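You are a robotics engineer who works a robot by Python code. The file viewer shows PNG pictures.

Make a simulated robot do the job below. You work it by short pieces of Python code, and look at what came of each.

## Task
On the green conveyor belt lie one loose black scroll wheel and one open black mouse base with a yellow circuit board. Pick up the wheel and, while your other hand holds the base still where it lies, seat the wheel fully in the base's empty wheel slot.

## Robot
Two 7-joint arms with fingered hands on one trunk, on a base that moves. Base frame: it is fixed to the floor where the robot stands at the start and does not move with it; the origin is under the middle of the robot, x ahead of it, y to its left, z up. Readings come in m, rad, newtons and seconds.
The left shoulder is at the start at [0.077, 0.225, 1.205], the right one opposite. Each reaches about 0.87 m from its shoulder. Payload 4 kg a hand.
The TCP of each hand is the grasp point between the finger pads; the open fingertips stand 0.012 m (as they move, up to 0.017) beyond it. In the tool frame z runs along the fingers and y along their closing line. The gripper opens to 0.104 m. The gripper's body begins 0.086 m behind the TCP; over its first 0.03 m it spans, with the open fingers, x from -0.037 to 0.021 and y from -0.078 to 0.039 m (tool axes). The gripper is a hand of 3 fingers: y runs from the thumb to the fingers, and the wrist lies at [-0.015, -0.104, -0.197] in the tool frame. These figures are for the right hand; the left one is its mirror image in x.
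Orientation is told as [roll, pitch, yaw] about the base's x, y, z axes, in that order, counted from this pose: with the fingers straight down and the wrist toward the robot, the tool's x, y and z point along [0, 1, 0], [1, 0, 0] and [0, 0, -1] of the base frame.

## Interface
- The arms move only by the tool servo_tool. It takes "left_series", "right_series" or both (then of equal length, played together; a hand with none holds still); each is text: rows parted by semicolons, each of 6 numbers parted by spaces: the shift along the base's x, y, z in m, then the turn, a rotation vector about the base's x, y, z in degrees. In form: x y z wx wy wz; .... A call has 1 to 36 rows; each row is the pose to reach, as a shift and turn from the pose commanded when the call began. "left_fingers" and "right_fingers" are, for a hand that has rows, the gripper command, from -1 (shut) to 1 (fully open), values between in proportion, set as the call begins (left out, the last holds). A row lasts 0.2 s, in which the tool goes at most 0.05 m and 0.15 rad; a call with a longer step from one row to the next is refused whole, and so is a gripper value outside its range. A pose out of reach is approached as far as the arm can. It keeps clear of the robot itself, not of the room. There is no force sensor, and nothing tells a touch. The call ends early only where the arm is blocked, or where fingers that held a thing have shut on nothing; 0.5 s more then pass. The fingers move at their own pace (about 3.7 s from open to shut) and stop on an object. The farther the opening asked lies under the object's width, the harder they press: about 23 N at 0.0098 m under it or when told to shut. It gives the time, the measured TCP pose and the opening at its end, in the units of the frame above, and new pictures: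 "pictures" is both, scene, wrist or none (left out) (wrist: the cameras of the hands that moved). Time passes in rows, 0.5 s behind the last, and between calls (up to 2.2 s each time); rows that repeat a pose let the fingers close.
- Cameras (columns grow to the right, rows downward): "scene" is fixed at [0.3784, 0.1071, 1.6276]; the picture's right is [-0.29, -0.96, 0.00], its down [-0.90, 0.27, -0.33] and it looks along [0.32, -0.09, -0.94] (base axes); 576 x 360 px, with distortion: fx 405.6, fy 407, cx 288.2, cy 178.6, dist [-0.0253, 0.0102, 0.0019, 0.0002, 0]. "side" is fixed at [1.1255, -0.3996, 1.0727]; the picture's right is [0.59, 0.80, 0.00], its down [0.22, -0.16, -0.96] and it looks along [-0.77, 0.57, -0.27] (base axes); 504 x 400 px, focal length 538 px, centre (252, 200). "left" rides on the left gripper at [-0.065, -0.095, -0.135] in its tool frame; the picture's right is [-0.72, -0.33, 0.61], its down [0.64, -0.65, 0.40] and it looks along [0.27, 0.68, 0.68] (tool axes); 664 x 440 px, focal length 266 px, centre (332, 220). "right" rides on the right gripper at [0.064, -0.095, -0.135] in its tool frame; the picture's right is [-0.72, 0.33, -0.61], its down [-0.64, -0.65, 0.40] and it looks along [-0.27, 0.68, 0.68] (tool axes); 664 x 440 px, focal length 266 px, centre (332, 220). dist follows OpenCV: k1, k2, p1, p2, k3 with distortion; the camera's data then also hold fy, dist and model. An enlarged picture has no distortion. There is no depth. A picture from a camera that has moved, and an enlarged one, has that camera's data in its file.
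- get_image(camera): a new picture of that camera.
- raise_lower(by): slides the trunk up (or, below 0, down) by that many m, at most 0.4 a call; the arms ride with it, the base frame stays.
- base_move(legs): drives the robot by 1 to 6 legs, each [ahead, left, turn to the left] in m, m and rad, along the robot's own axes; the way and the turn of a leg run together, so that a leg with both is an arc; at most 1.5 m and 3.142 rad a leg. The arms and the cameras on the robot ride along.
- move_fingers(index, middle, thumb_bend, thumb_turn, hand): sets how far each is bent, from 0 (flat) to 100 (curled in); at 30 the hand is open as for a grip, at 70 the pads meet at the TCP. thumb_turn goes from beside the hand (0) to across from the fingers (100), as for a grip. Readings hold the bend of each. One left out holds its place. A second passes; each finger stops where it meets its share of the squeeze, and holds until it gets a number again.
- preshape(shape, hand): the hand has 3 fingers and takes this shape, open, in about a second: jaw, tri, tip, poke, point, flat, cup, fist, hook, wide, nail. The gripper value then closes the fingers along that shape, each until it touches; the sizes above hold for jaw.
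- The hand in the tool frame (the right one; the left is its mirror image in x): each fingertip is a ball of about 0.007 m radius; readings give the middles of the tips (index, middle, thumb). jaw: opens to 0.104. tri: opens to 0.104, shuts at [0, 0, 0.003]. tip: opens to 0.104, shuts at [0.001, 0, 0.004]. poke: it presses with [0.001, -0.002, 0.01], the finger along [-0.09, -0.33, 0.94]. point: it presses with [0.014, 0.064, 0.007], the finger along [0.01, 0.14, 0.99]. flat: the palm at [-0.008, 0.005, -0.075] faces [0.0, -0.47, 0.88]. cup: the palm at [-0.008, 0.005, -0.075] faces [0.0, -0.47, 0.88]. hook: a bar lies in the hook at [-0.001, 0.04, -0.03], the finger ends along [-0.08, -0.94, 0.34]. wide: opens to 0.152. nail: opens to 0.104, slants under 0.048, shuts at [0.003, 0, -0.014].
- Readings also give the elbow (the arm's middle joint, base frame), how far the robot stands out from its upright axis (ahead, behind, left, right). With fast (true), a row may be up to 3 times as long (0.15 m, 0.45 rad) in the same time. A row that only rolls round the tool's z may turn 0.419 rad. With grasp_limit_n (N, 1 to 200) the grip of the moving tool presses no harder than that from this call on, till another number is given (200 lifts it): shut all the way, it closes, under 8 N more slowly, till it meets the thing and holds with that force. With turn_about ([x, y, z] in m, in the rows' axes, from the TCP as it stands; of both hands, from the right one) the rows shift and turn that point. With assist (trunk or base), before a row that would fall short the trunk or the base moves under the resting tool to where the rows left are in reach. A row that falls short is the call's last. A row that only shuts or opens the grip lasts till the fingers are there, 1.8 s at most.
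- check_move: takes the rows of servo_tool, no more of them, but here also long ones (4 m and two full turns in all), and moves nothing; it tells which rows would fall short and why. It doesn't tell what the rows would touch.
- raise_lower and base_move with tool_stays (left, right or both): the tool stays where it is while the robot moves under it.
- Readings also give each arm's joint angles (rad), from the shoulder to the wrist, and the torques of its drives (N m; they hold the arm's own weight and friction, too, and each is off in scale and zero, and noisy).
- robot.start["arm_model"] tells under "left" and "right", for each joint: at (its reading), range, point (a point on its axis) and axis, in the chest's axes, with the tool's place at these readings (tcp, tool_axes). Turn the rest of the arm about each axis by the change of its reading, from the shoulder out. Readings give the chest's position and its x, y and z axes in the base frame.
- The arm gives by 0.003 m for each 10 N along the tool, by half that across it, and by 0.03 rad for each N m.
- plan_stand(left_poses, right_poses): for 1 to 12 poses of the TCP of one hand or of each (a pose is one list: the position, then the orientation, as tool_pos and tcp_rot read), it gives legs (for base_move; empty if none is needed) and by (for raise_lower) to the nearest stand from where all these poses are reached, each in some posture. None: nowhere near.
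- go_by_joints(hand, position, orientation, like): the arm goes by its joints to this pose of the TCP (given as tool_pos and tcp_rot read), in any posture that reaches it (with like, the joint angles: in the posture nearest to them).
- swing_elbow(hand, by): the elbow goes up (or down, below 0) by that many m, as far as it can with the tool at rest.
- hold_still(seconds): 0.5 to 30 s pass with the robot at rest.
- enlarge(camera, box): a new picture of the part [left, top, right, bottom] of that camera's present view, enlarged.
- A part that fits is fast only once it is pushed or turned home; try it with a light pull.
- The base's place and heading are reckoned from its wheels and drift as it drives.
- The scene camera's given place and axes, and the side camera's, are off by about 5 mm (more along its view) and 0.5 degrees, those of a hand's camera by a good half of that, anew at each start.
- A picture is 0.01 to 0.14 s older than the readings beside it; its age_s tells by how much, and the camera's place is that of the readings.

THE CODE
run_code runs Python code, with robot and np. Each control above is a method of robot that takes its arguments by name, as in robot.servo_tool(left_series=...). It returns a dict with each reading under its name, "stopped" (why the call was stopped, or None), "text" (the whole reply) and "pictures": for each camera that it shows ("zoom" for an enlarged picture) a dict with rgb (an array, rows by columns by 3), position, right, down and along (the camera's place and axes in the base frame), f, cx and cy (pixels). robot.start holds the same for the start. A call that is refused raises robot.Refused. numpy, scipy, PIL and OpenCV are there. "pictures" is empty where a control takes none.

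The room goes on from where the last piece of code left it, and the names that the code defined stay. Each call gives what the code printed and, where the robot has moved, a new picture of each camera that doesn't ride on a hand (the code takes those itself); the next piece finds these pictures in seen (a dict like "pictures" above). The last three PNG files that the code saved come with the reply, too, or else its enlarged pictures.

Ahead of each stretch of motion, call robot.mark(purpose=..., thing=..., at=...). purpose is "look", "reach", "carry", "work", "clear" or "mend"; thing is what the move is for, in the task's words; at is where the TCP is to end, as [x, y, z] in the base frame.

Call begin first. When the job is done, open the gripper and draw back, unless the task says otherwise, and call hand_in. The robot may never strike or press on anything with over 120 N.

Request:
begin()

```text
The code runs in /workdir/runs/start0.
clock: 0.0
left_tool_pos: [0.4609, 0.2456, 1.0303]
left_tcp_rot: [0.001, -0.001, 0.0]
left_grip_width: 0.1037
left_shape: jaw
left_bend: [30.0, 30.0, 30.0, 97.0]
left_fingertips: [[-0.0061, 0.0579, 0.0027], [0.0112, 0.0591, 0.0039], [0.0004, -0.0594, 0.0014]]
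left_joint angles: [0.346, 0.644, 0.065, 2.423, 0.654, -1.993, 0.548]
left_joint torques: [6.98, 9.24, 4.14, 3.72, -0.14, 0.71, -0.02]
left_elbow: [0.208, 0.4095, 0.9779]
right_tool_pos: [0.4588, -0.1153, 0.9597]
right_tcp_rot: [0.001, 0.0, 0.0]
right_grip_width: 0.1036
right_shape: jaw
right_bend: [30.0, 30.0, 30.0, 97.0]
right_fingertips: [[0.0058, 0.0583, 0.0019], [-0.0112, 0.0592, 0.0034], [-0.0002, -0.0587, 0.0017]]
right_joint angles: [0.288, 0.086, -0.328, 2.365, -0.093, -2.0, 0.37]
right_joint torques: [8.2, -0.72, 1.35, 4.67, -0.09, 0.62, 0.0]
right_elbow: [0.19, -0.2369, 0.9019]
trunk travel left (down, up): [-0.618, 0.322]
robot x, y, heading: [0.0015, 0.0017, -0.003]
stands out: [0.537, 0.337, 0.479, 0.311]
chest position: [0.0022, -0.0085, 1.2033]
chest axes: [[1.0, 0.0, -0.0019], [0.0, 1.0, 0.0069], [0.0019, -0.0069, 1.0]]
at 0 s; pictures: scene, side
```

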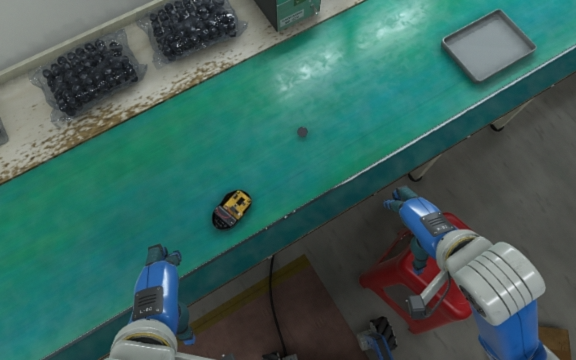

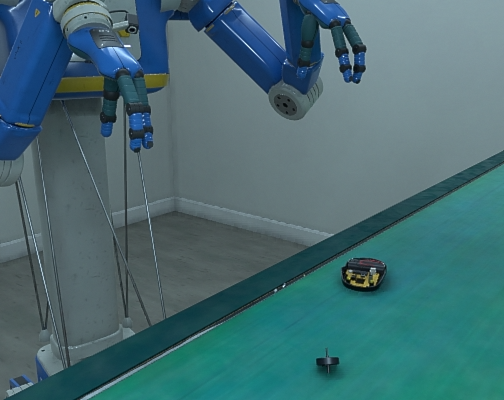

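```python
from PIL import Image
import json
def save(p,name,scale=1):
    im=Image.fromarray(np.asarray(p['rgb']).astype('uint8'))
    if scale!=1: im=im.resize((int(im.width*scale),int(im.height*scale)),Image.LANCZOS)
    im.save(name)
print({k:v for k,v in robot.start.items() if k not in('pictures','text')})
for k,v in robot.start['pictures'].items(): print(k,{a:b for a,b in v.items() if a!='rgb'})
z1=robot.enlarge(camera='scene',box=[196,178,268,240])
z2=robot.enlarge(camera='side',box=[330,245,400,305])
z3=robot.enlarge(camera='side',box=[300,335,360,390])
for i,z in enumerate([z1,z2,z3]):
    p=z['pictures']['zoom']; print(p['rgb'].shape,{a:b for a,b in p.items() if a!='rgb'}); save(p,f'z{i}.png')
```

```text
{'stopped': None, 'clock': 0.0, 'left_tool_pos': [0.4609, 0.2456, 1.0303], 'left_tcp_rot': [0.001, -0.001, 0.0], 'left_grip_width': 0.1037, 'left_shape': 'jaw', 'left_bend': [30.0, 30.0, 30.0, 97.0], 'left_fingertips': [[-0.0061, 0.0579, 0.0027], [0.0112, 0.0591, 0.0039], [0.0004, -0.0594, 0.0014]], 'left_joint angles': [0.346, 0.644, 0.065, 2.423, 0.654, -1.993, 0.548], 'left_joint torques': [6.98, 9.24, 4.14, 3.72, -0.14, 0.71, -0.02], 'left_elbow': [0.208, 0.4095, 0.9779], 'right_tool_pos': [0.4588, -0.1153, 0.9597], 'right_tcp_rot': [0.001, 0.0, 0.0], 'right_grip_width': 0.1036, 'right_shape': 'jaw', 'right_bend': [30.0, 30.0, 30.0, 97.0], 'right_fingertips': [[0.0058, 0.0583, 0.0019], [-0.0112, 0.0592, 0.0034], [-0.0002, -0.0587, 0.0017]], 'right_joint angles': [0.288, 0.086, -0.328, 2.365, -0.093, -2.0, 0.37], 'right_joint torques': [8.2, -0.72, 1.35, 4.67, -0.09, 0.62, 0.0], 'right_elbow': [0.19, -0.2369, 0.9019], 'trunk travel left (down, up)': [-0.618, 0.322], 'robot x, y, heading': [0.0015, 0.0017, -0.003], 'stands out': [0.537, 0.337, 0.479, 0.311],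 'chest position': [0.0022, -0.0085, 1.2033], 'chest axes': [[1.0, 0.0, -0.0019], [0.0, 1.0, 0.0069], [0.0019, -0.0069, 1.0]], 'arm_model': {'left': {'at': [0.34523, 0.6442, 0.06458, 2.42269, 0.65415, -1.99334, 0.54838], 'range': [[-1.15192, 2.96706], [-0.40143, 2.56563], [-2.56563, 2.56563], [0.03491, 2.51327], [-2.86234, 2.86234], [-2.00713, 2.00713], [-3.00197, 3.00197]], 'point': [[0.0677, 0.1632, -0.0016], [0.0747, 0.2329, -0.0009], [0.1054, 0.2885, -0.0729], [0.205, 0.4168, -0.23], [0.2705, 0.3796, -0.1544], [0.3515, 0.2782, 0.0203], [0.3847, 0.2777, -0.0235]], 'axis': [[0.0006, -0.9573, -0.289], [0.9404, -0.0978, 0.3258], [-0.32, -0.5791, 0.7498], [0.1758, -0.814, -0.5536], [-0.3722, 0.4656, -0.8029], [-0.415, -0.8573, -0.3047], [-0.6045, 0.0095, 0.7965]], 'slides': [False, False, False, False, False, False, False], 'tcp': [0.4566, 0.2608, -0.1764], 'tool_axes': [[-0.0003, 0.9999, -0.0122], [1.0, 0.0004, 0.0034], [0.0034, -0.0122, -0.9999]]}, 'right': {'at': [0.2878, 0.08604, -0.32882, 2.3644, -0.09303, -2.0005, 0.36966], 'range': [[-1.15192, 2.96706], [-0.40143, 2.56563], [-2.56563, 2.56563], [0.03491, 2.51327], [-2.86234, 2.86234], [-2.00713, 2.00713], [-3.00197, 3.00197]], 'point': [[0.0677, -0.1467, 0.0005], [0.0736, -0.2165, 0.0018], [0.1004, -0.2242, -0.09], [0.1896, -0.2302, -0.2976], [0.2578, -0.1886, -0.2269], [0.3499, -0.1148, -0.0441], [0.3831, -0.1154, -0.0879]], 'axis': [[-0.0006, -0.9533, 0.3021], [-0.9583, -0.0858, -0.2725], [0.2793, -0.0806, -0.9568], [0.3663, -0.9122, 0.1838], [0.4233, 0.3392, 0.8401], [0.2877, -0.9296, 0.2304], [0.6046, -0.0103, -0.7965]], 'slides': [False, False, False, False, False, False, False], 'tcp': [0.455, -0.1022, -0.2411], 'tool_axes': [[0.0, 0.9999, -0.0129], [1.0, 0.0, 0.0035], [0.0035, -0.0129, -0.9999]]}}}
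scene {'position': array([0.3784, 0.1071, 1.6276]), 'right': array([-0.2868, -0.958 ,  0.    ]), 'down': array([-0.9044,  0.2708, -0.3298]), 'along': array([ 0.3159, -0.0946, -0.944 ]), 'f': 405.6, 'cx': 288.2, 'cy': 178.6, 'fy': 407.0, 'dist': array([-0.0253,  0.0102,  0.0019,  0.0002,  0.    ]), 'model': 'radial', 'age_s': 0.069}
right {'position': array([ 0.3646, -0.0508,  1.0945]), 'right': array([ 0.3278, -0.7202,  0.6115]), 'down': array([-0.6532, -0.6404, -0.404 ]), 'along': array([ 0.6827, -0.2669, -0.6803]), 'f': 265.5, 'cx': 332.0, 'cy': 220.0, 'age_s': 0.073}
left {'position': array([0.3667, 0.1822, 1.1653]), 'right': array([-0.3259, -0.7187, -0.6142]), 'down': array([-0.6531,  0.6408, -0.4035]), 'along': array([ 0.6835,  0.2696, -0.6782]), 'f': 265.5, 'cx': 332.0, 'cy': 220.0, 'age_s': 0.077}
side {'position': array([ 1.1255, -0.3996,  1.0727]), 'right': array([0.5944, 0.8042, 0.    ]), 'down': array([ 0.2172, -0.1606, -0.9628]), 'along': array([-0.7743,  0.5723, -0.2701]), 'f': 538.5, 'cx': 252.0, 'cy': 200.0, 'age_s': 0.091}
(358, 576, 3) {'position': array([0.3784, 0.1071, 1.6276]), 'right': array([-0.2868, -0.958 ,  0.    ]), 'down': array([-0.9044,  0.2708, -0.3298]), 'along': array([ 0.3159, -0.0946, -0.944 ]), 'f': 2349.9, 'cx': 613.9, 'cy': 3.7, 'age_s': 0.069}
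(400, 504, 3) {'position': array([ 1.1255, -0.3996,  1.0727]), 'right': array([0.5944, 0.8042, 0.    ]), 'down': array([ 0.2172, -0.1606, -0.9628]), 'along': array([-0.7743,  0.5723, -0.2701]), 'f': 3590.0, 'cx': -501.3, 'cy': -300.0, 'age_s': 0.091}
(400, 504, 3) {'position': array([ 1.1255, -0.3996,  1.0727]), 'right': array([0.5944, 0.8042, 0.    ]), 'down': array([ 0.2172, -0.1606, -0.9628]), 'along': array([-0.7743,  0.5723, -0.2701]), 'f': 3916.4, 'cx': -315.3, 'cy': -981.8, 'age_s': 0.091}
at 0 s; pictures: z0.png, z1.png, z2.png
```

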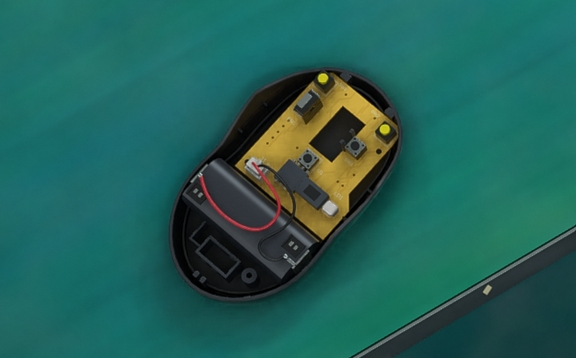

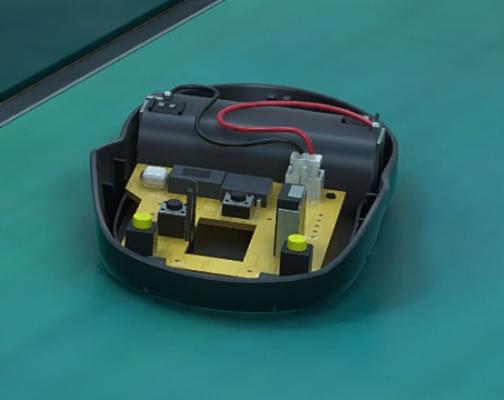

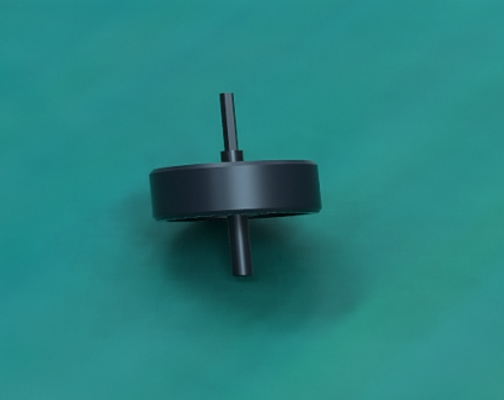

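```python
Z={}
def zoom(cam,box,name,scale=2):
    z=robot.enlarge(camera=cam,box=box); p=z['pictures']['zoom']; Z[name]=p
    save(p,name+'.png',scale); print(name,p['rgb'].shape,p['f'],p['cx'],p['cy']); return p
zoom('scene',[284,120,320,144],'w_scene')
zoom('scene',[222,187,258,213],'s_scene')
zoom('side',[345,260,385,292],'s_side')
```

```text
w_scene (358, 576, 3) 6050.7 81.3 872.7
s_scene (358, 576, 3) 5611.8 955.5 -115.5
s_side (400, 504, 3) 6731.3 -1160.5 -750.0
at 0 s; pictures: w_scene.png, s_scene.png, s_side.png
```

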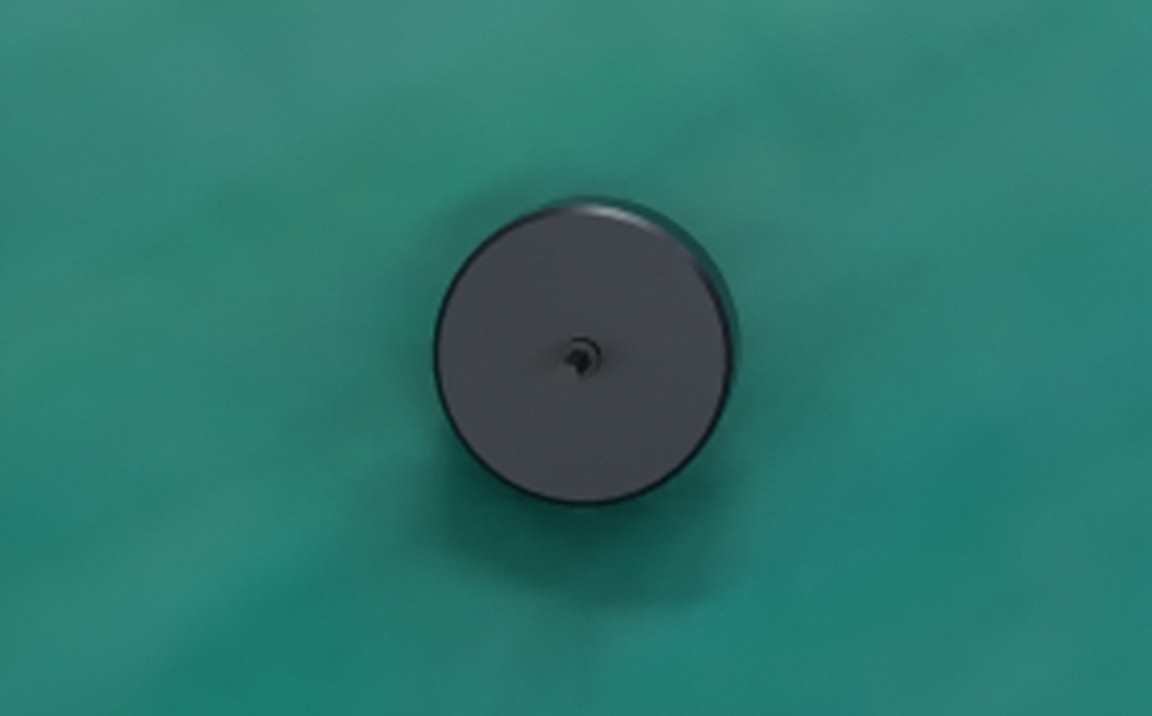

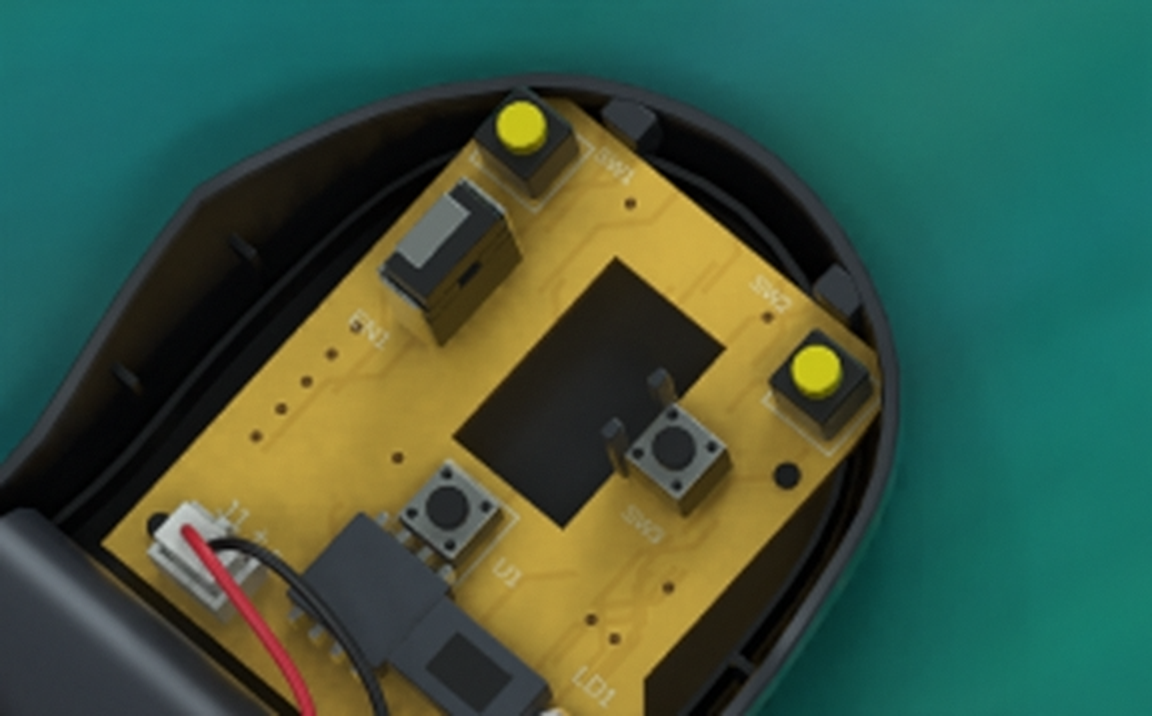

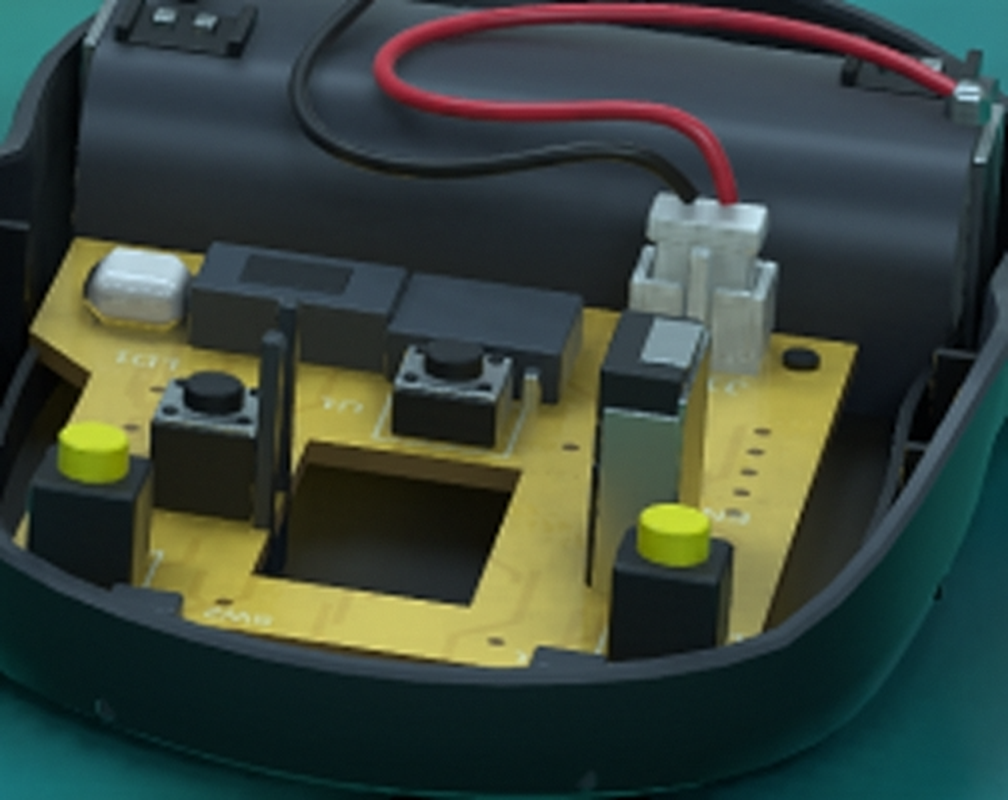

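```python
def ray(p,u,v):
    d=np.array(p['along'])+np.array(p['right'])*(u-p['cx'])/p['f']+np.array(p['down'])*(v-p['cy'])/p.get('fy',p['f'])
    return np.array(p['position']),d/np.linalg.norm(d)
def tri(*rs):
    A=np.zeros((3,3));b=np.zeros(3)
    for o,d in rs:
        M=np.eye(3)-np.outer(d,d);A+=M;b+=M@o
    x=np.linalg.solve(A,b)
    return x,[float(np.linalg.norm(np.cross(x-o,d))) for o,d in rs]
def proj(p,X):
    d=np.array(X)-np.array(p['position']);z=d@np.array(p['along'])
    return np.stack([p['cx']+p['f']*(d@np.array(p['right']))/z,p['cy']+p.get('fy',p['f'])*(d@np.array(p['down']))/z],-1)
def onz(r,z):
    o,d=r; return o+d*(z-o[2])/d[2]
np.set_printoptions(precision=4,suppress=True,linewidth=160)
a,b=Z['s_scene'],Z['s_side']
pts={'sw1':((521,125),(674,520)),'sw2':((817,368),(93,438)),'sw3':((673,447),(213,383)),'sw4':((448,506),(453,350)),
'slotFL':((616,256),(470,604)),'slotFR':((726,348),(254,574)),'slotBR':((563,529),(309,441)),'slotBL':((453,437),(522,470)),
'postF':((657,375),(273,336)),'postB':((611,426),(287,306))}
P={}
for k,(u,v) in pts.items():
    x,e=tri(ray(a,u[0]/2,u[1]/2),ray(b,v[0]/2,v[1]/2));P[k]=x;print(k,x,np.round(e,4))
ws=z3['pictures']['zoom']
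print('tip',tri(ray(Z['w_scene'],578/2,362/2),ray(ws,226,94)))
print('face',tri(ray(Z['w_scene'],583/2,355/2),ray(ws,233,166)))
for c in ['left','right']:
    p=robot.get_image(camera=c)['pictures'][c]; save(p,c+'.png',1.5)
zoom('side',[310,342,346,380],'w_side')
```

```text
sw1 [0.6719 0.1382 0.7646] [0.0022 0.0022]
sw2 [0.6452 0.1206 0.7647] [0.0022 0.0022]
sw3 [0.6424 0.1332 0.7638] [0.0021 0.0021]
sw4 [0.6437 0.1518 0.7614] [0.0022 0.0022]
slotFL [0.6615 0.1339 0.757 ] [0.0023 0.0023]
slotFR [0.6514 0.1273 0.7569] [0.0023 0.0023]
slotBR [0.6405 0.1436 0.7568] [0.0022 0.0022]
slotBL [0.6506 0.1503 0.7568] [0.0022 0.0022]
postF [0.6471 0.1328 0.7684] [0.0021 0.0021]
postB [0.6441 0.1373 0.768 ] [0.002 0.002]
tip (array([ 0.7672, -0.0409,  0.7708]), [0.0024685642632752826, 0.0024685642632752205])
face (array([ 0.7715, -0.0431,  0.7621]), [0.0023430516508761248, 0.002343051650876138])
w_side (400, 504, 3) 5668.5 -548.0 -1494.7
at 0 s; pictures: left.png, right.png, w_side.png
```

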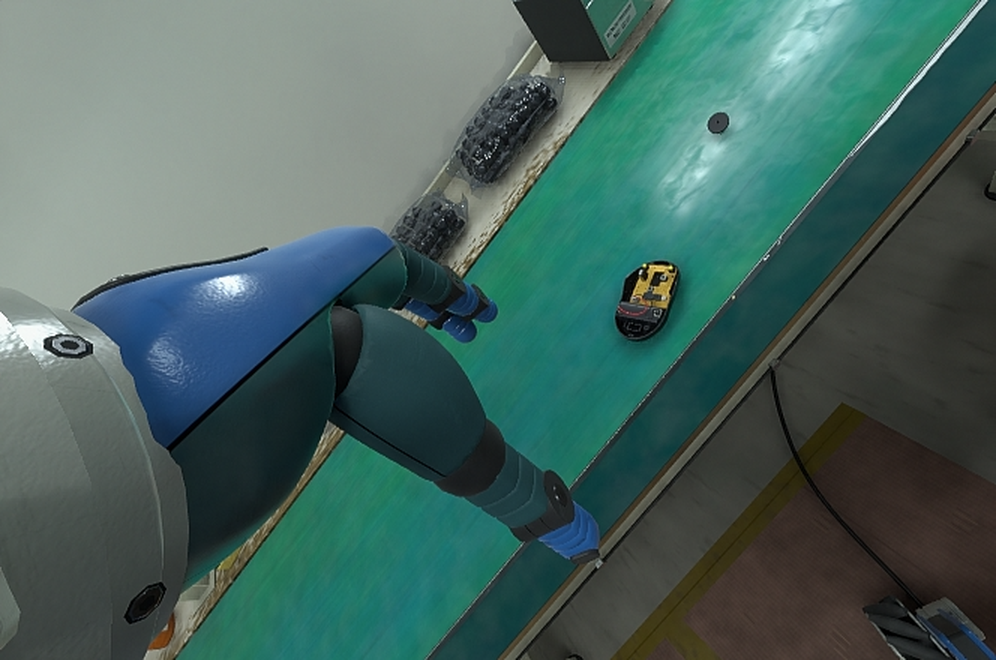

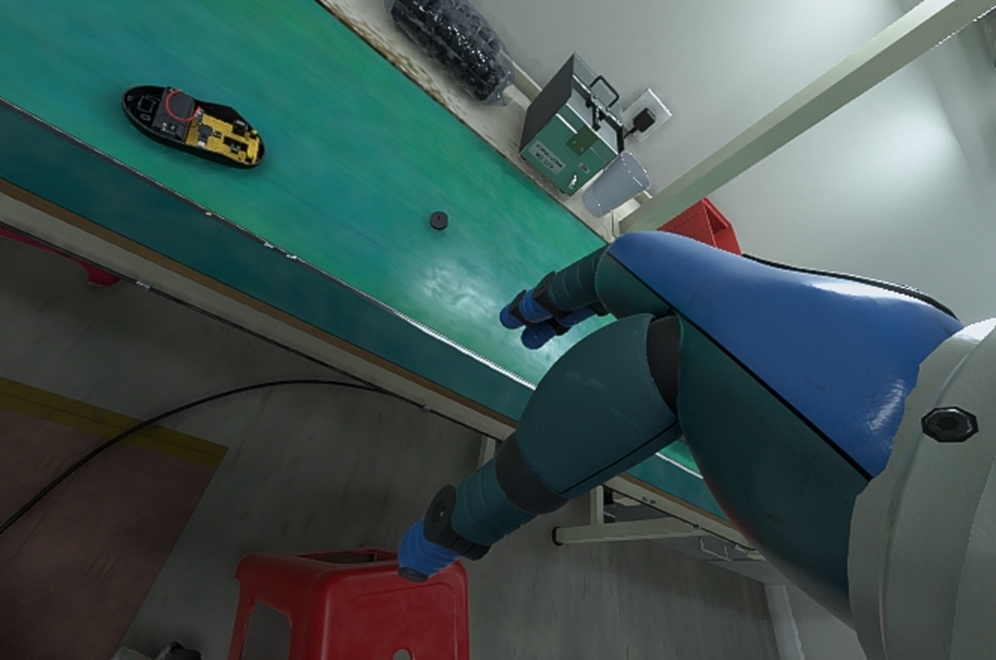

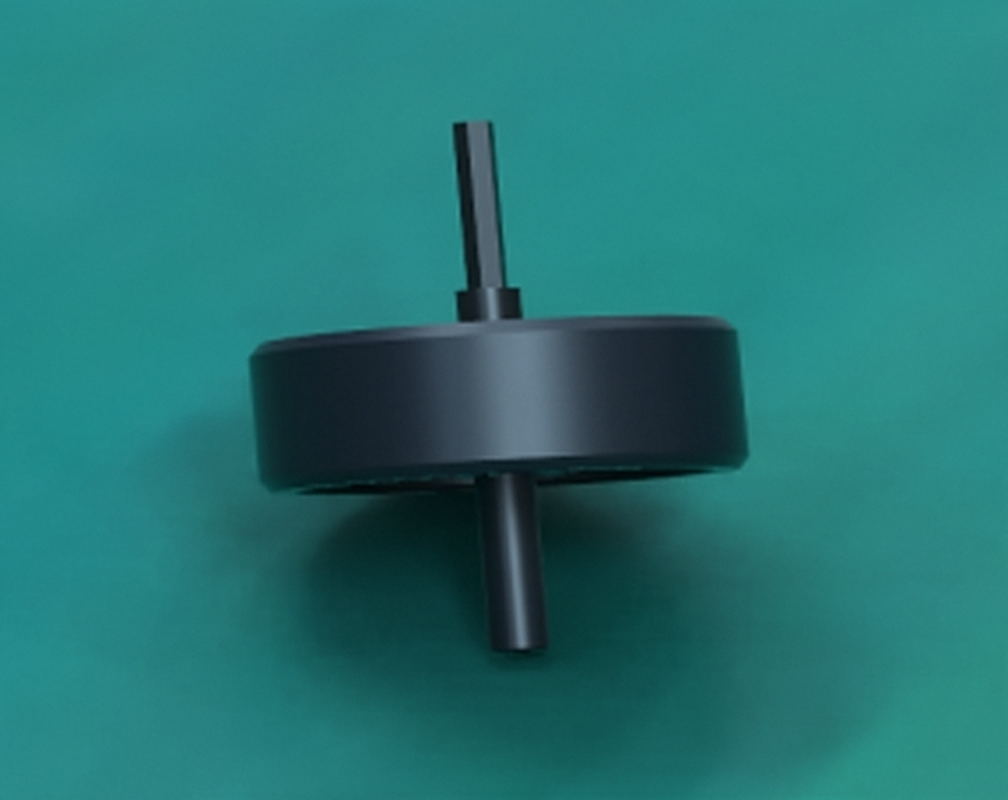

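```python
zoom('right',[132,72,182,116],'s_right')
zoom('left',[416,170,462,208],'s_left')
zoom('right',[278,135,306,159],'w_right')
```

```text
s_right (440, 664, 3) 2655.5 2082.0 1480.0
s_left (440, 664, 3) 3074.8 -906.9 578.9
w_right (440, 664, 3) 4248.8 972.0 1388.0
at 0 s; pictures: s_right.png, s_left.png, w_right.png
```

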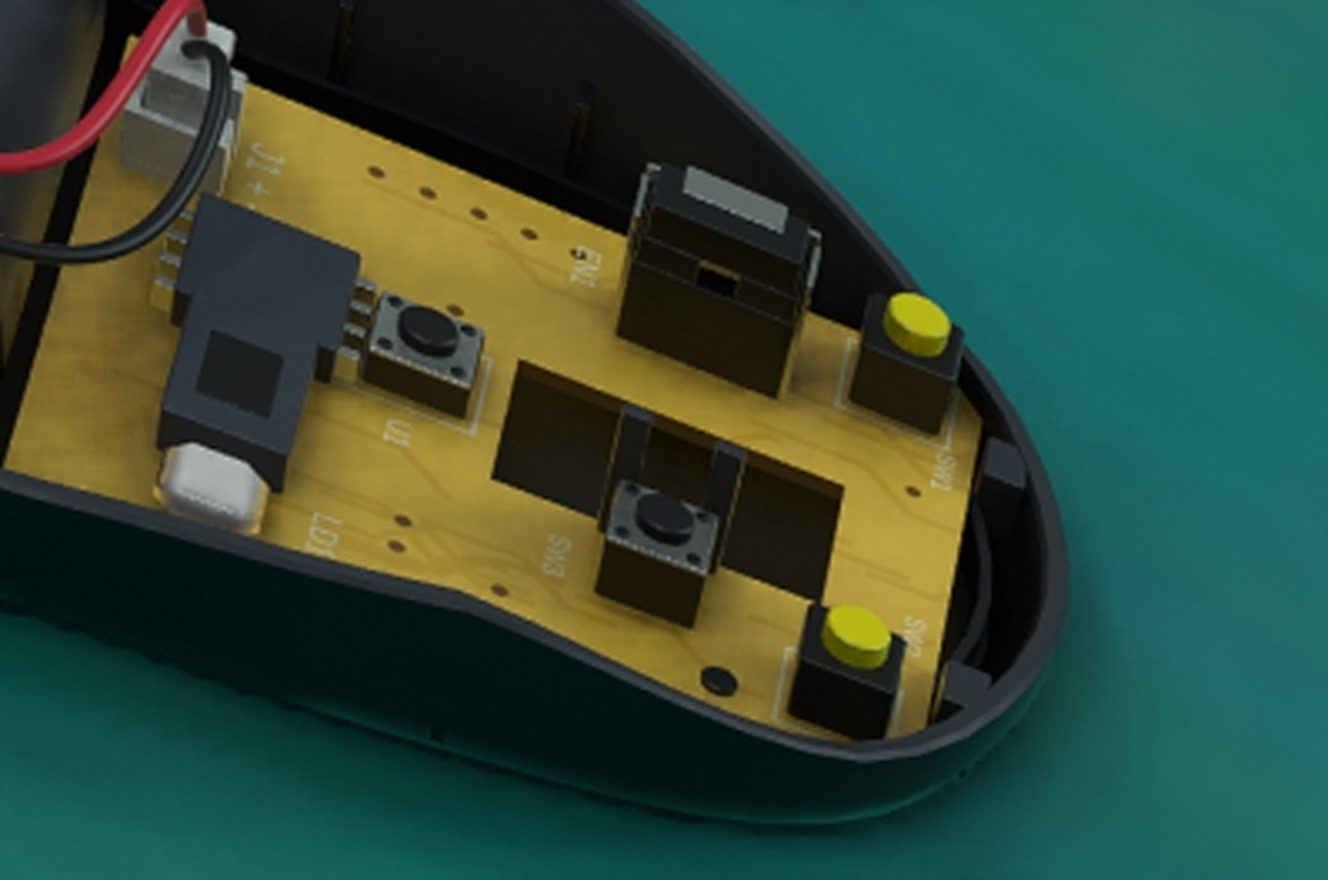

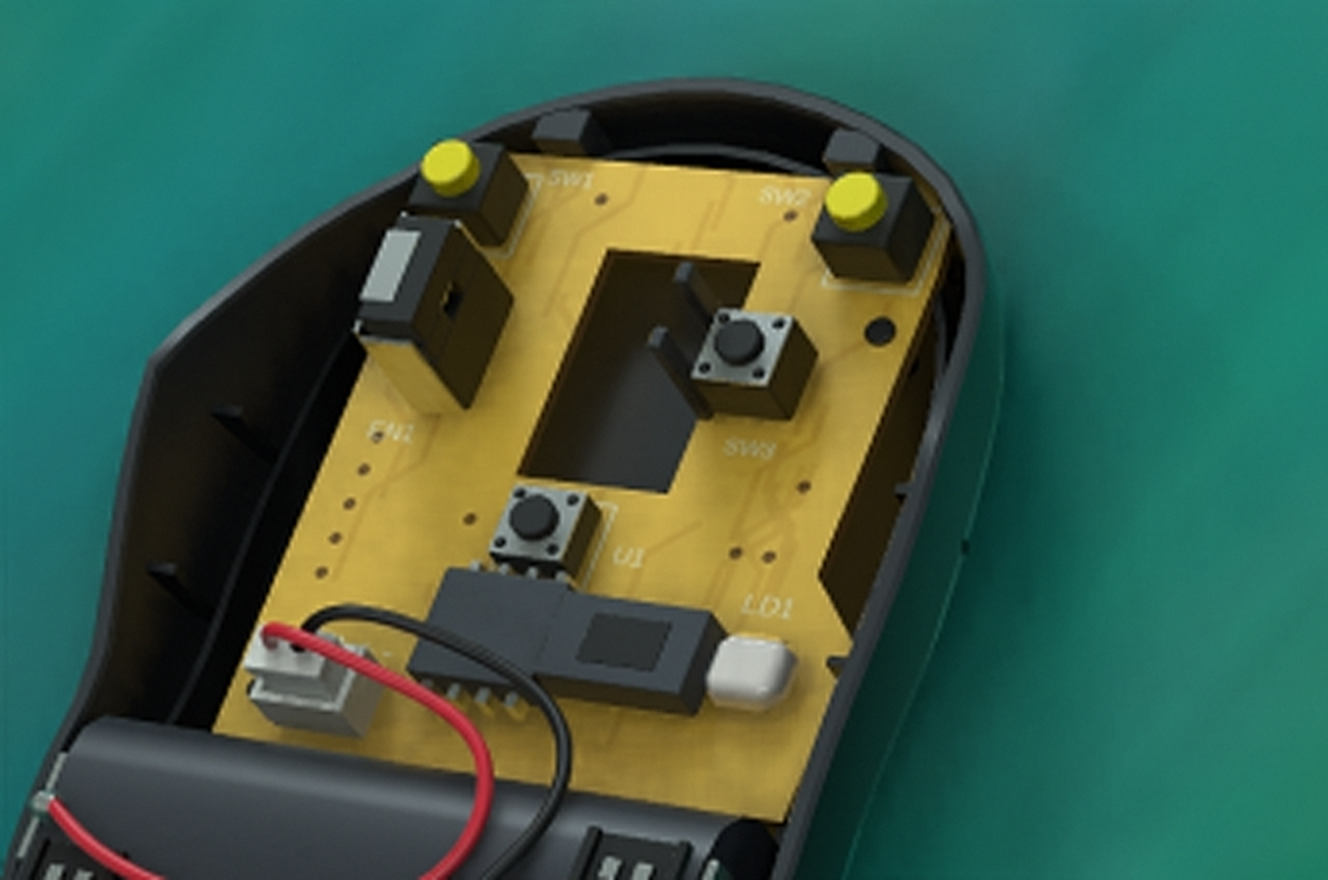

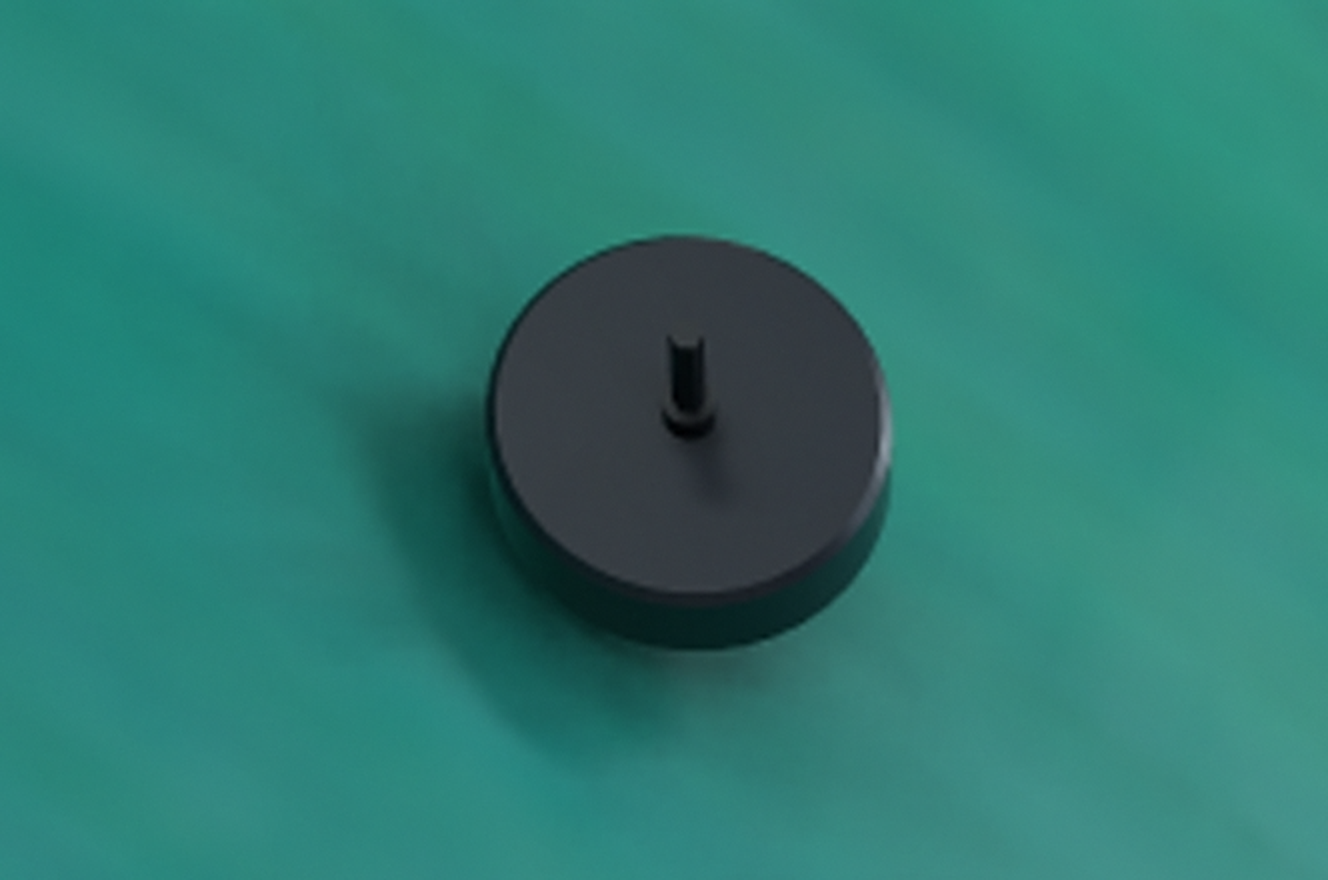

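```python
zoom('left',[464,70,492,94],'w_left')
zoom('left',[396,166,472,234],'m_left')
zoom('right',[74,48,184,120],'m_right')
```

```text
w_left (440, 664, 3) 4248.8 -2004.0 2428.0
m_left (440, 664, 3) 1718.3 -328.0 349.4
m_right (440, 664, 3) 1602.9 1557.4 1040.9
at 0 s; pictures: w_left.png, m_left.png, m_right.png
```

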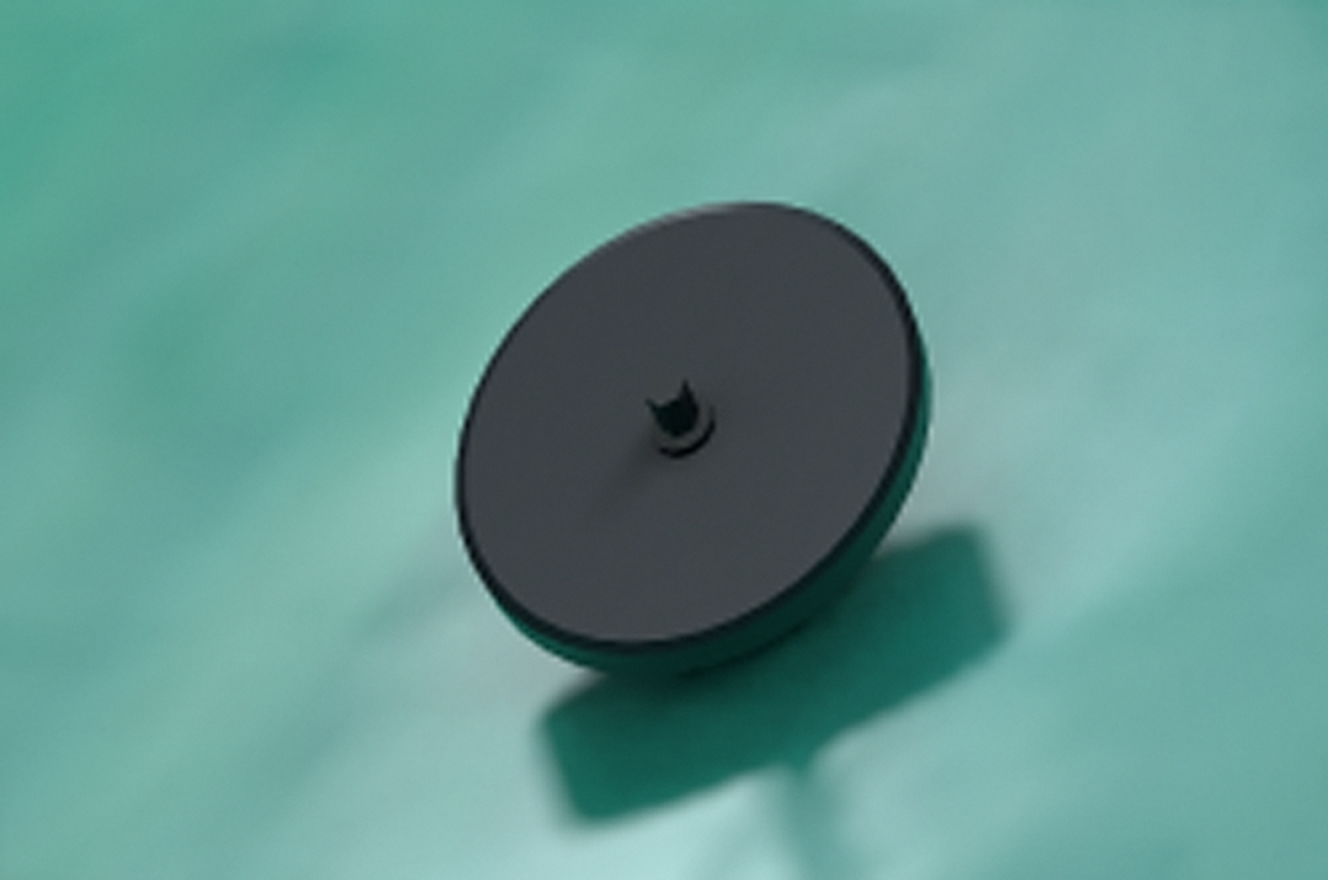

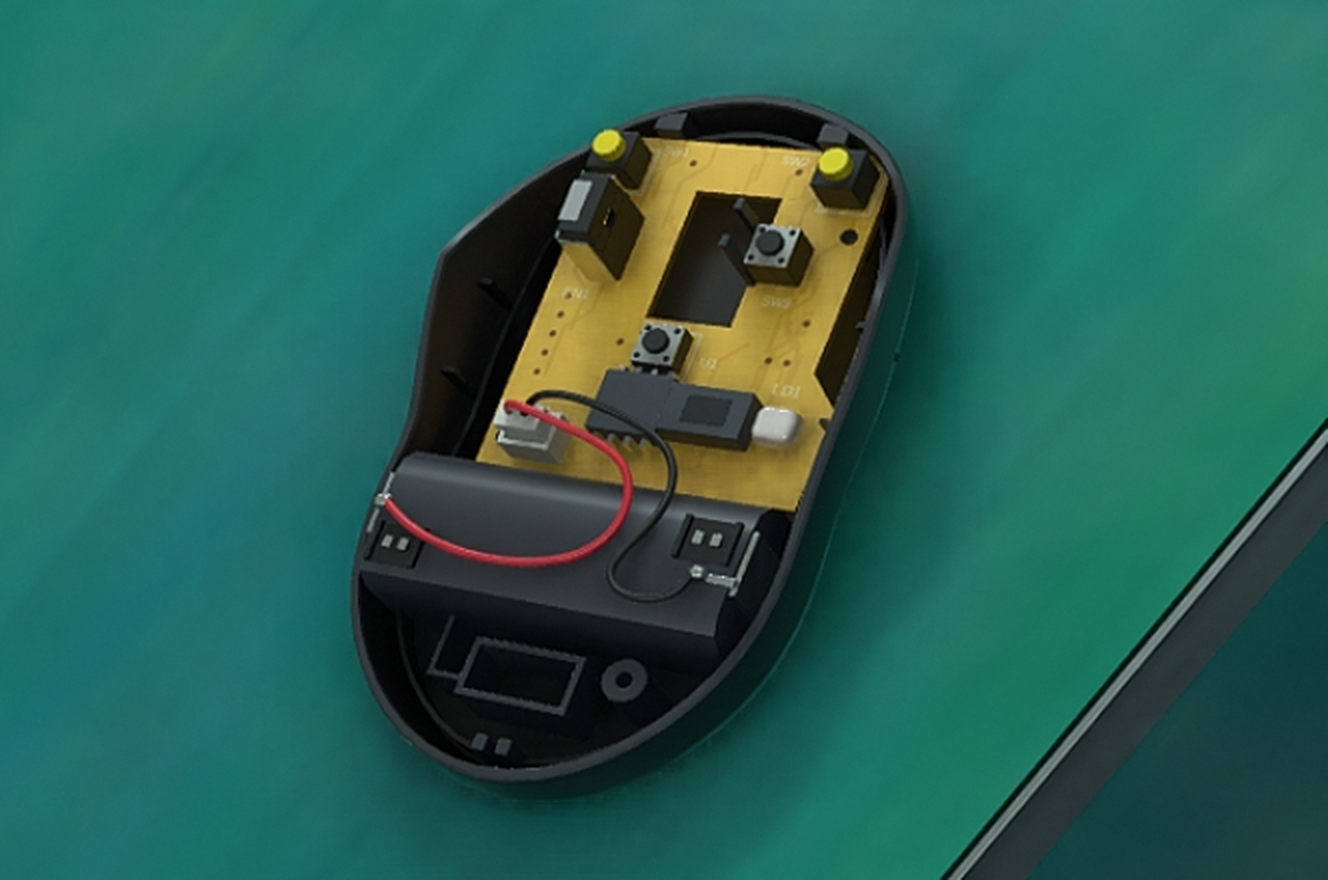

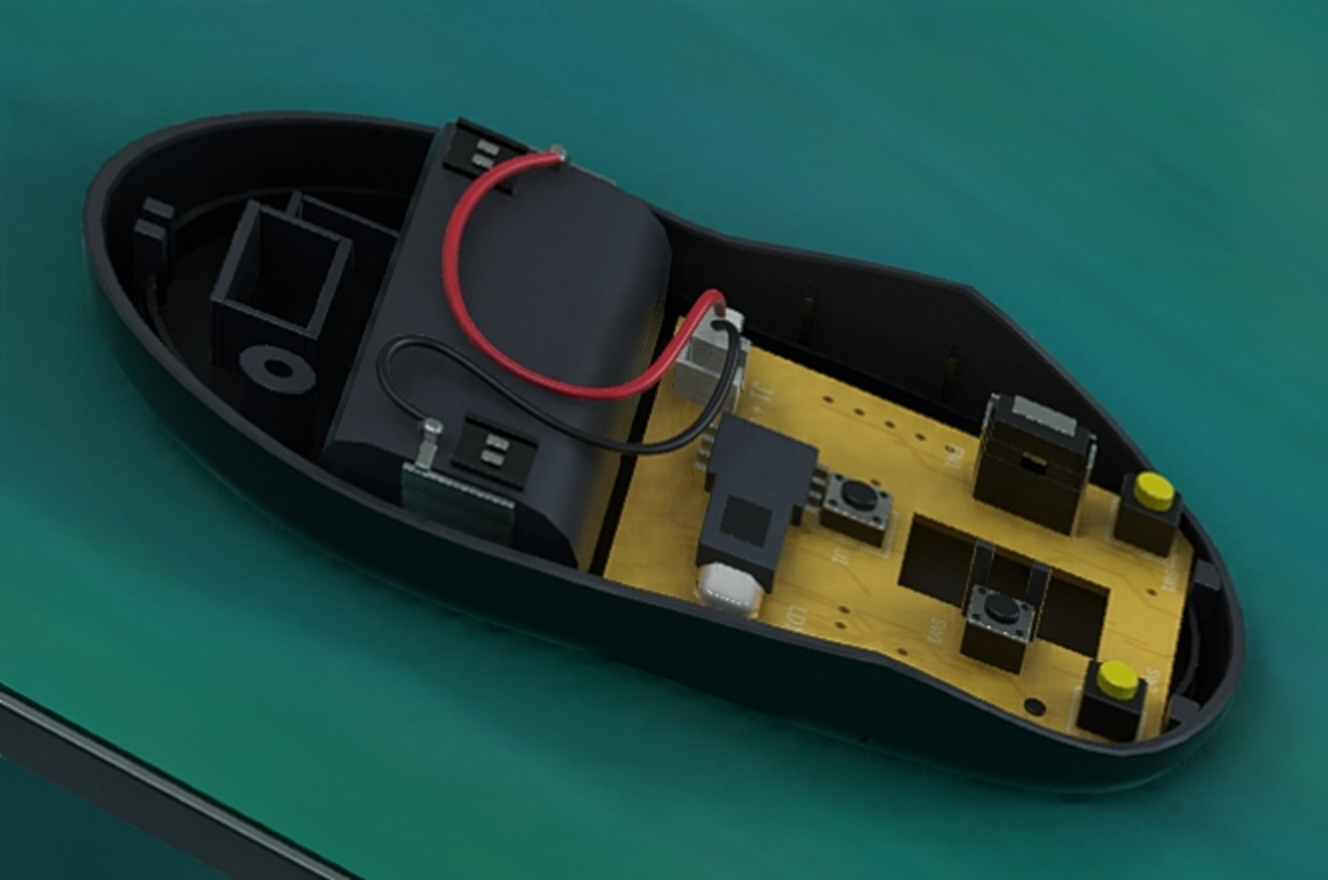

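```python
from scipy.optimize import least_squares
from scipy.spatial.transform import Rotation as Rot
import cv2
obs={
's_scene':dict(sw1=(521,125),sw2=(817,368),sw3=(673,447),sw4=(448,506),slotFL=(616,256),slotFR=(726,348),slotBR=(563,529),slotBL=(453,437),postF=(657,375),postB=(611,426),
  d1=(630,203),d2=(767,317),r1=(256,436),r2=(281,408),r3=(306,381),r4=(331,354),d3=(397,457),d4=(591,620),d5=(615,638),d6=(668,587),encF=(523,257),encB=(442,346),hole=(470,272)),
's_side':dict(sw1=(674,520),sw2=(93,438),sw3=(213,383),sw4=(453,350),slotFL=(470,604),slotFR=(254,574),slotBR=(309,441),slotBL=(522,470),postF=(273,336),postB=(287,306),
  d1=(496,641),d2=(224,602),r1=(762,431),r2=(755,451),r3=(749,471),r4=(741,492),d3=(571,447),d6=(132,428)),
's_right':dict(sw1=(917,316),sw2=(857,629),sw3=(665,513),sw4=(429,326),slotFL=(844,487),slotBL=(520,359),slotBR=(491,479),postF=(728,450),postB=(636,414),
  d1=(912,492),r1=(376,172),r2=(428,192),r3=(479,213),r4=(529,234),d4=(402,520),d5=(397,546),d6=(499,590),encB=(616,334),encF=(778,398),hole=(717,279)),
's_left':dict(sw1=(447,162),sw2=(853,196),sw3=(738,340),sw4=(532,516),slotFL=(608,249),slotFR=(761,263),slotBR=(667,493),slotBL=(516,474),postF=(684,271),postB=(657,336),
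  d1=(601,200),d2=(790,216),r1=(321,573),r2=(335,538),r3=(349,504),r4=(363,469),d3=(469,519),d4=(735,553),d5=(769,557),d6=(803,487),encF=(513,297),encB=(468,409),hole=(452,298)),
'w_scene':dict(wface=(583,354)),'w_side':dict(wface=(491,326)),'w_right':dict(wface=(688,415)),'w_left':dict(wface=(686,424))}
def dotc(p,uv,r=7):
    g=np.asarray(p['rgb']).astype(float)[...,0]; u,v=uv[0]/2,uv[1]/2
    for it in range(3):
        yy,xx=np.mgrid[int(v)-r:int(v)+r+1,int(u)-r:int(u)+r+1]; w=g[yy,xx]
        bg=np.percentile(w,65); w=np.clip(bg-w-0.3*(bg-w.min()),0,None)*(((xx+.5-u)**2+(yy+.5-v)**2)<r*r)
        u,v=(w*(xx+.5)).sum()/w.sum(),(w*(yy+.5)).sum()/w.sum()
    return (2*u,2*v)
for im in ['s_scene','s_side','s_right','s_left']:
    for k in list(obs[im]):
        if k[0] in 'dr':
            n=dotc(Z[im],obs[im][k]); 
            if np.hypot(n[0]-obs[im][k][0],n[1]-obs[im][k][1])<2: obs[im][k]=n
            else: print('skip',im,k,n,obs[im][k])
def corr(p,c):
    # c: shift and rotvec in the camera's own axes
    R=np.stack([p['right'],p['down'],p['along']],1); U,_,Vt=np.linalg.svd(R); R=U@Vt
    R2=R@Rot.from_rotvec(c[3:6]).as_matrix(); q=dict(p); q['position']=np.array(p['position'])+R@c[:3]
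    q['right'],q['down'],q['along']=R2.T; return q
cams=['scene','side','right','left']
names=sorted({k for o in obs.values() for k in o})
X0=np.array([tri(*[ray(Z[im],o[k][0]/2,o[k][1]/2) for im,o in obs.items() if k in o])[0] for k in names])
sig={'scene':[.004,.004,.006]+[.007]*3,'side':[.004,.004,.006]+[.007]*3,'right':[.002]*3+[.004]*3,'left':[.002]*3+[.004]*3}
def res(x):
    C={c:x[6*i:6*i+6] for i,c in enumerate(cams)};X=dict(zip(names,x[24:].reshape(-1,3)));r=[]
    for im,o in obs.items():
        q=corr(Z[im],C[im.split('_')[1]])
        for k,uv in o.items(): r+=list((proj(q,X[k])*2-uv)/(0.6 if k[0] in 'dr' else 1.5))
    for c in cams: r+=list(C[c]/sig[c])
    return np.array(r)
s=least_squares(res,np.r_[np.zeros(24),X0.ravel()],x_scale=0.001)
C={c:s.x[6*i:6*i+6] for i,c in enumerate(cams)};X=dict(zip(names,s.x[24:].reshape(-1,3)))
print(s.cost,len(s.fun),C)
fw=(X['slotFL']+X['slotFR']-X['slotBL']-X['slotBR']);lf=(X['sw1']-X['sw2'])
print(np.degrees(np.arctan2(fw[1],fw[0])),np.degrees(np.arctan2(lf[1],lf[0]))-90, np.degrees(np.arctan2(*(X['r4']-X['r1'])[1::-1])))
ang=np.arctan2(fw[1],fw[0]);Rm=Rot.from_rotvec([0,0,ang]).as_matrix();Om=(X['slotFL']+X['slotFR']+X['slotBL']+X['slotBR'])/4
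print(Om)
for k in names: print(k,X[k],(Rm.T@(X[k]-Om)*1000).round(2))
```

```text
20.075272570332928 200 {'scene': array([ 0.0003,  0.0001,  0.0037,  0.0094, -0.0035,  0.0017]), 'side': array([ 0.0009,  0.0025, -0.0005,  0.0034,  0.0016,  0.0009]), 'right': array([ 0.0012, -0.0017,  0.0006, -0.0001,  0.0055, -0.0003]), 'left': array([ 0.0009,  0.0015, -0.0015, -0.004 ,  0.0013,  0.0026])}
-56.372015949802694 -56.58333592170143 -56.364247424688955
[0.6579 0.1372 0.7601]
d1 [0.6724 0.1301 0.76  ] [13.96  8.08 -0.07]
d2 [0.6599 0.1219 0.76  ] [13.86 -6.86 -0.04]
d3 [0.657  0.1533 0.76  ] [-13.86   8.13  -0.03]
d4 [0.6396 0.1418 0.7601] [-13.95 -12.76  -0.01]
d5 [0.6375 0.1404 0.7601] [-13.97 -15.28   0.04]
d6 [0.6404 0.1352 0.7601] [ -8.04 -15.76   0.02]
encB [0.665  0.1477 0.7603] [-4.82 11.67  0.19]
encF [0.6705 0.1396 0.7602] [ 5.01 11.75  0.12]
hole [0.6676 0.1436 0.7688] [ 0.04 11.53  8.71]
postB [0.651  0.1359 0.7711] [-2.72 -6.53 11.06]
postF [0.6539 0.1314 0.7714] [ 2.65 -6.59 11.3 ]
r1 [0.662  0.1637 0.76  ] [-19.8   18.1   -0.05]
r2 [0.6637 0.1613 0.76  ] [-16.81  18.1   -0.06]
r3 [0.6654 0.1588 0.76  ] [-13.82  18.1   -0.07]
r4 [0.667  0.1563 0.76  ] [-10.83  18.1   -0.07]
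slotBL [0.6575 0.1487 0.7601] [-9.76  5.98 -0.01]
slotBR [0.6475 0.1421 0.76  ] [-9.83 -5.98 -0.05]
slotFL [0.6684 0.1323 0.7601] [9.84 5.97 0.04]
slotFR [0.6584 0.1258 0.7601] [ 9.74 -5.97  0.02]
sw1 [0.6787 0.1367 0.7677] [11.94 16.96  7.67]
sw2 [0.6521 0.1192 0.7678] [ 11.82 -14.85   7.73]
sw3 [0.6494 0.1317 0.7669] [ -0.13 -10.16   6.84]
sw4 [0.6506 0.1503 0.7645] [-14.94   1.08   4.44]
wface [ 0.7781 -0.0441  0.7657] [217.51  -0.35   5.59]
at 0 s; pictures: none, as the robot has not moved
```

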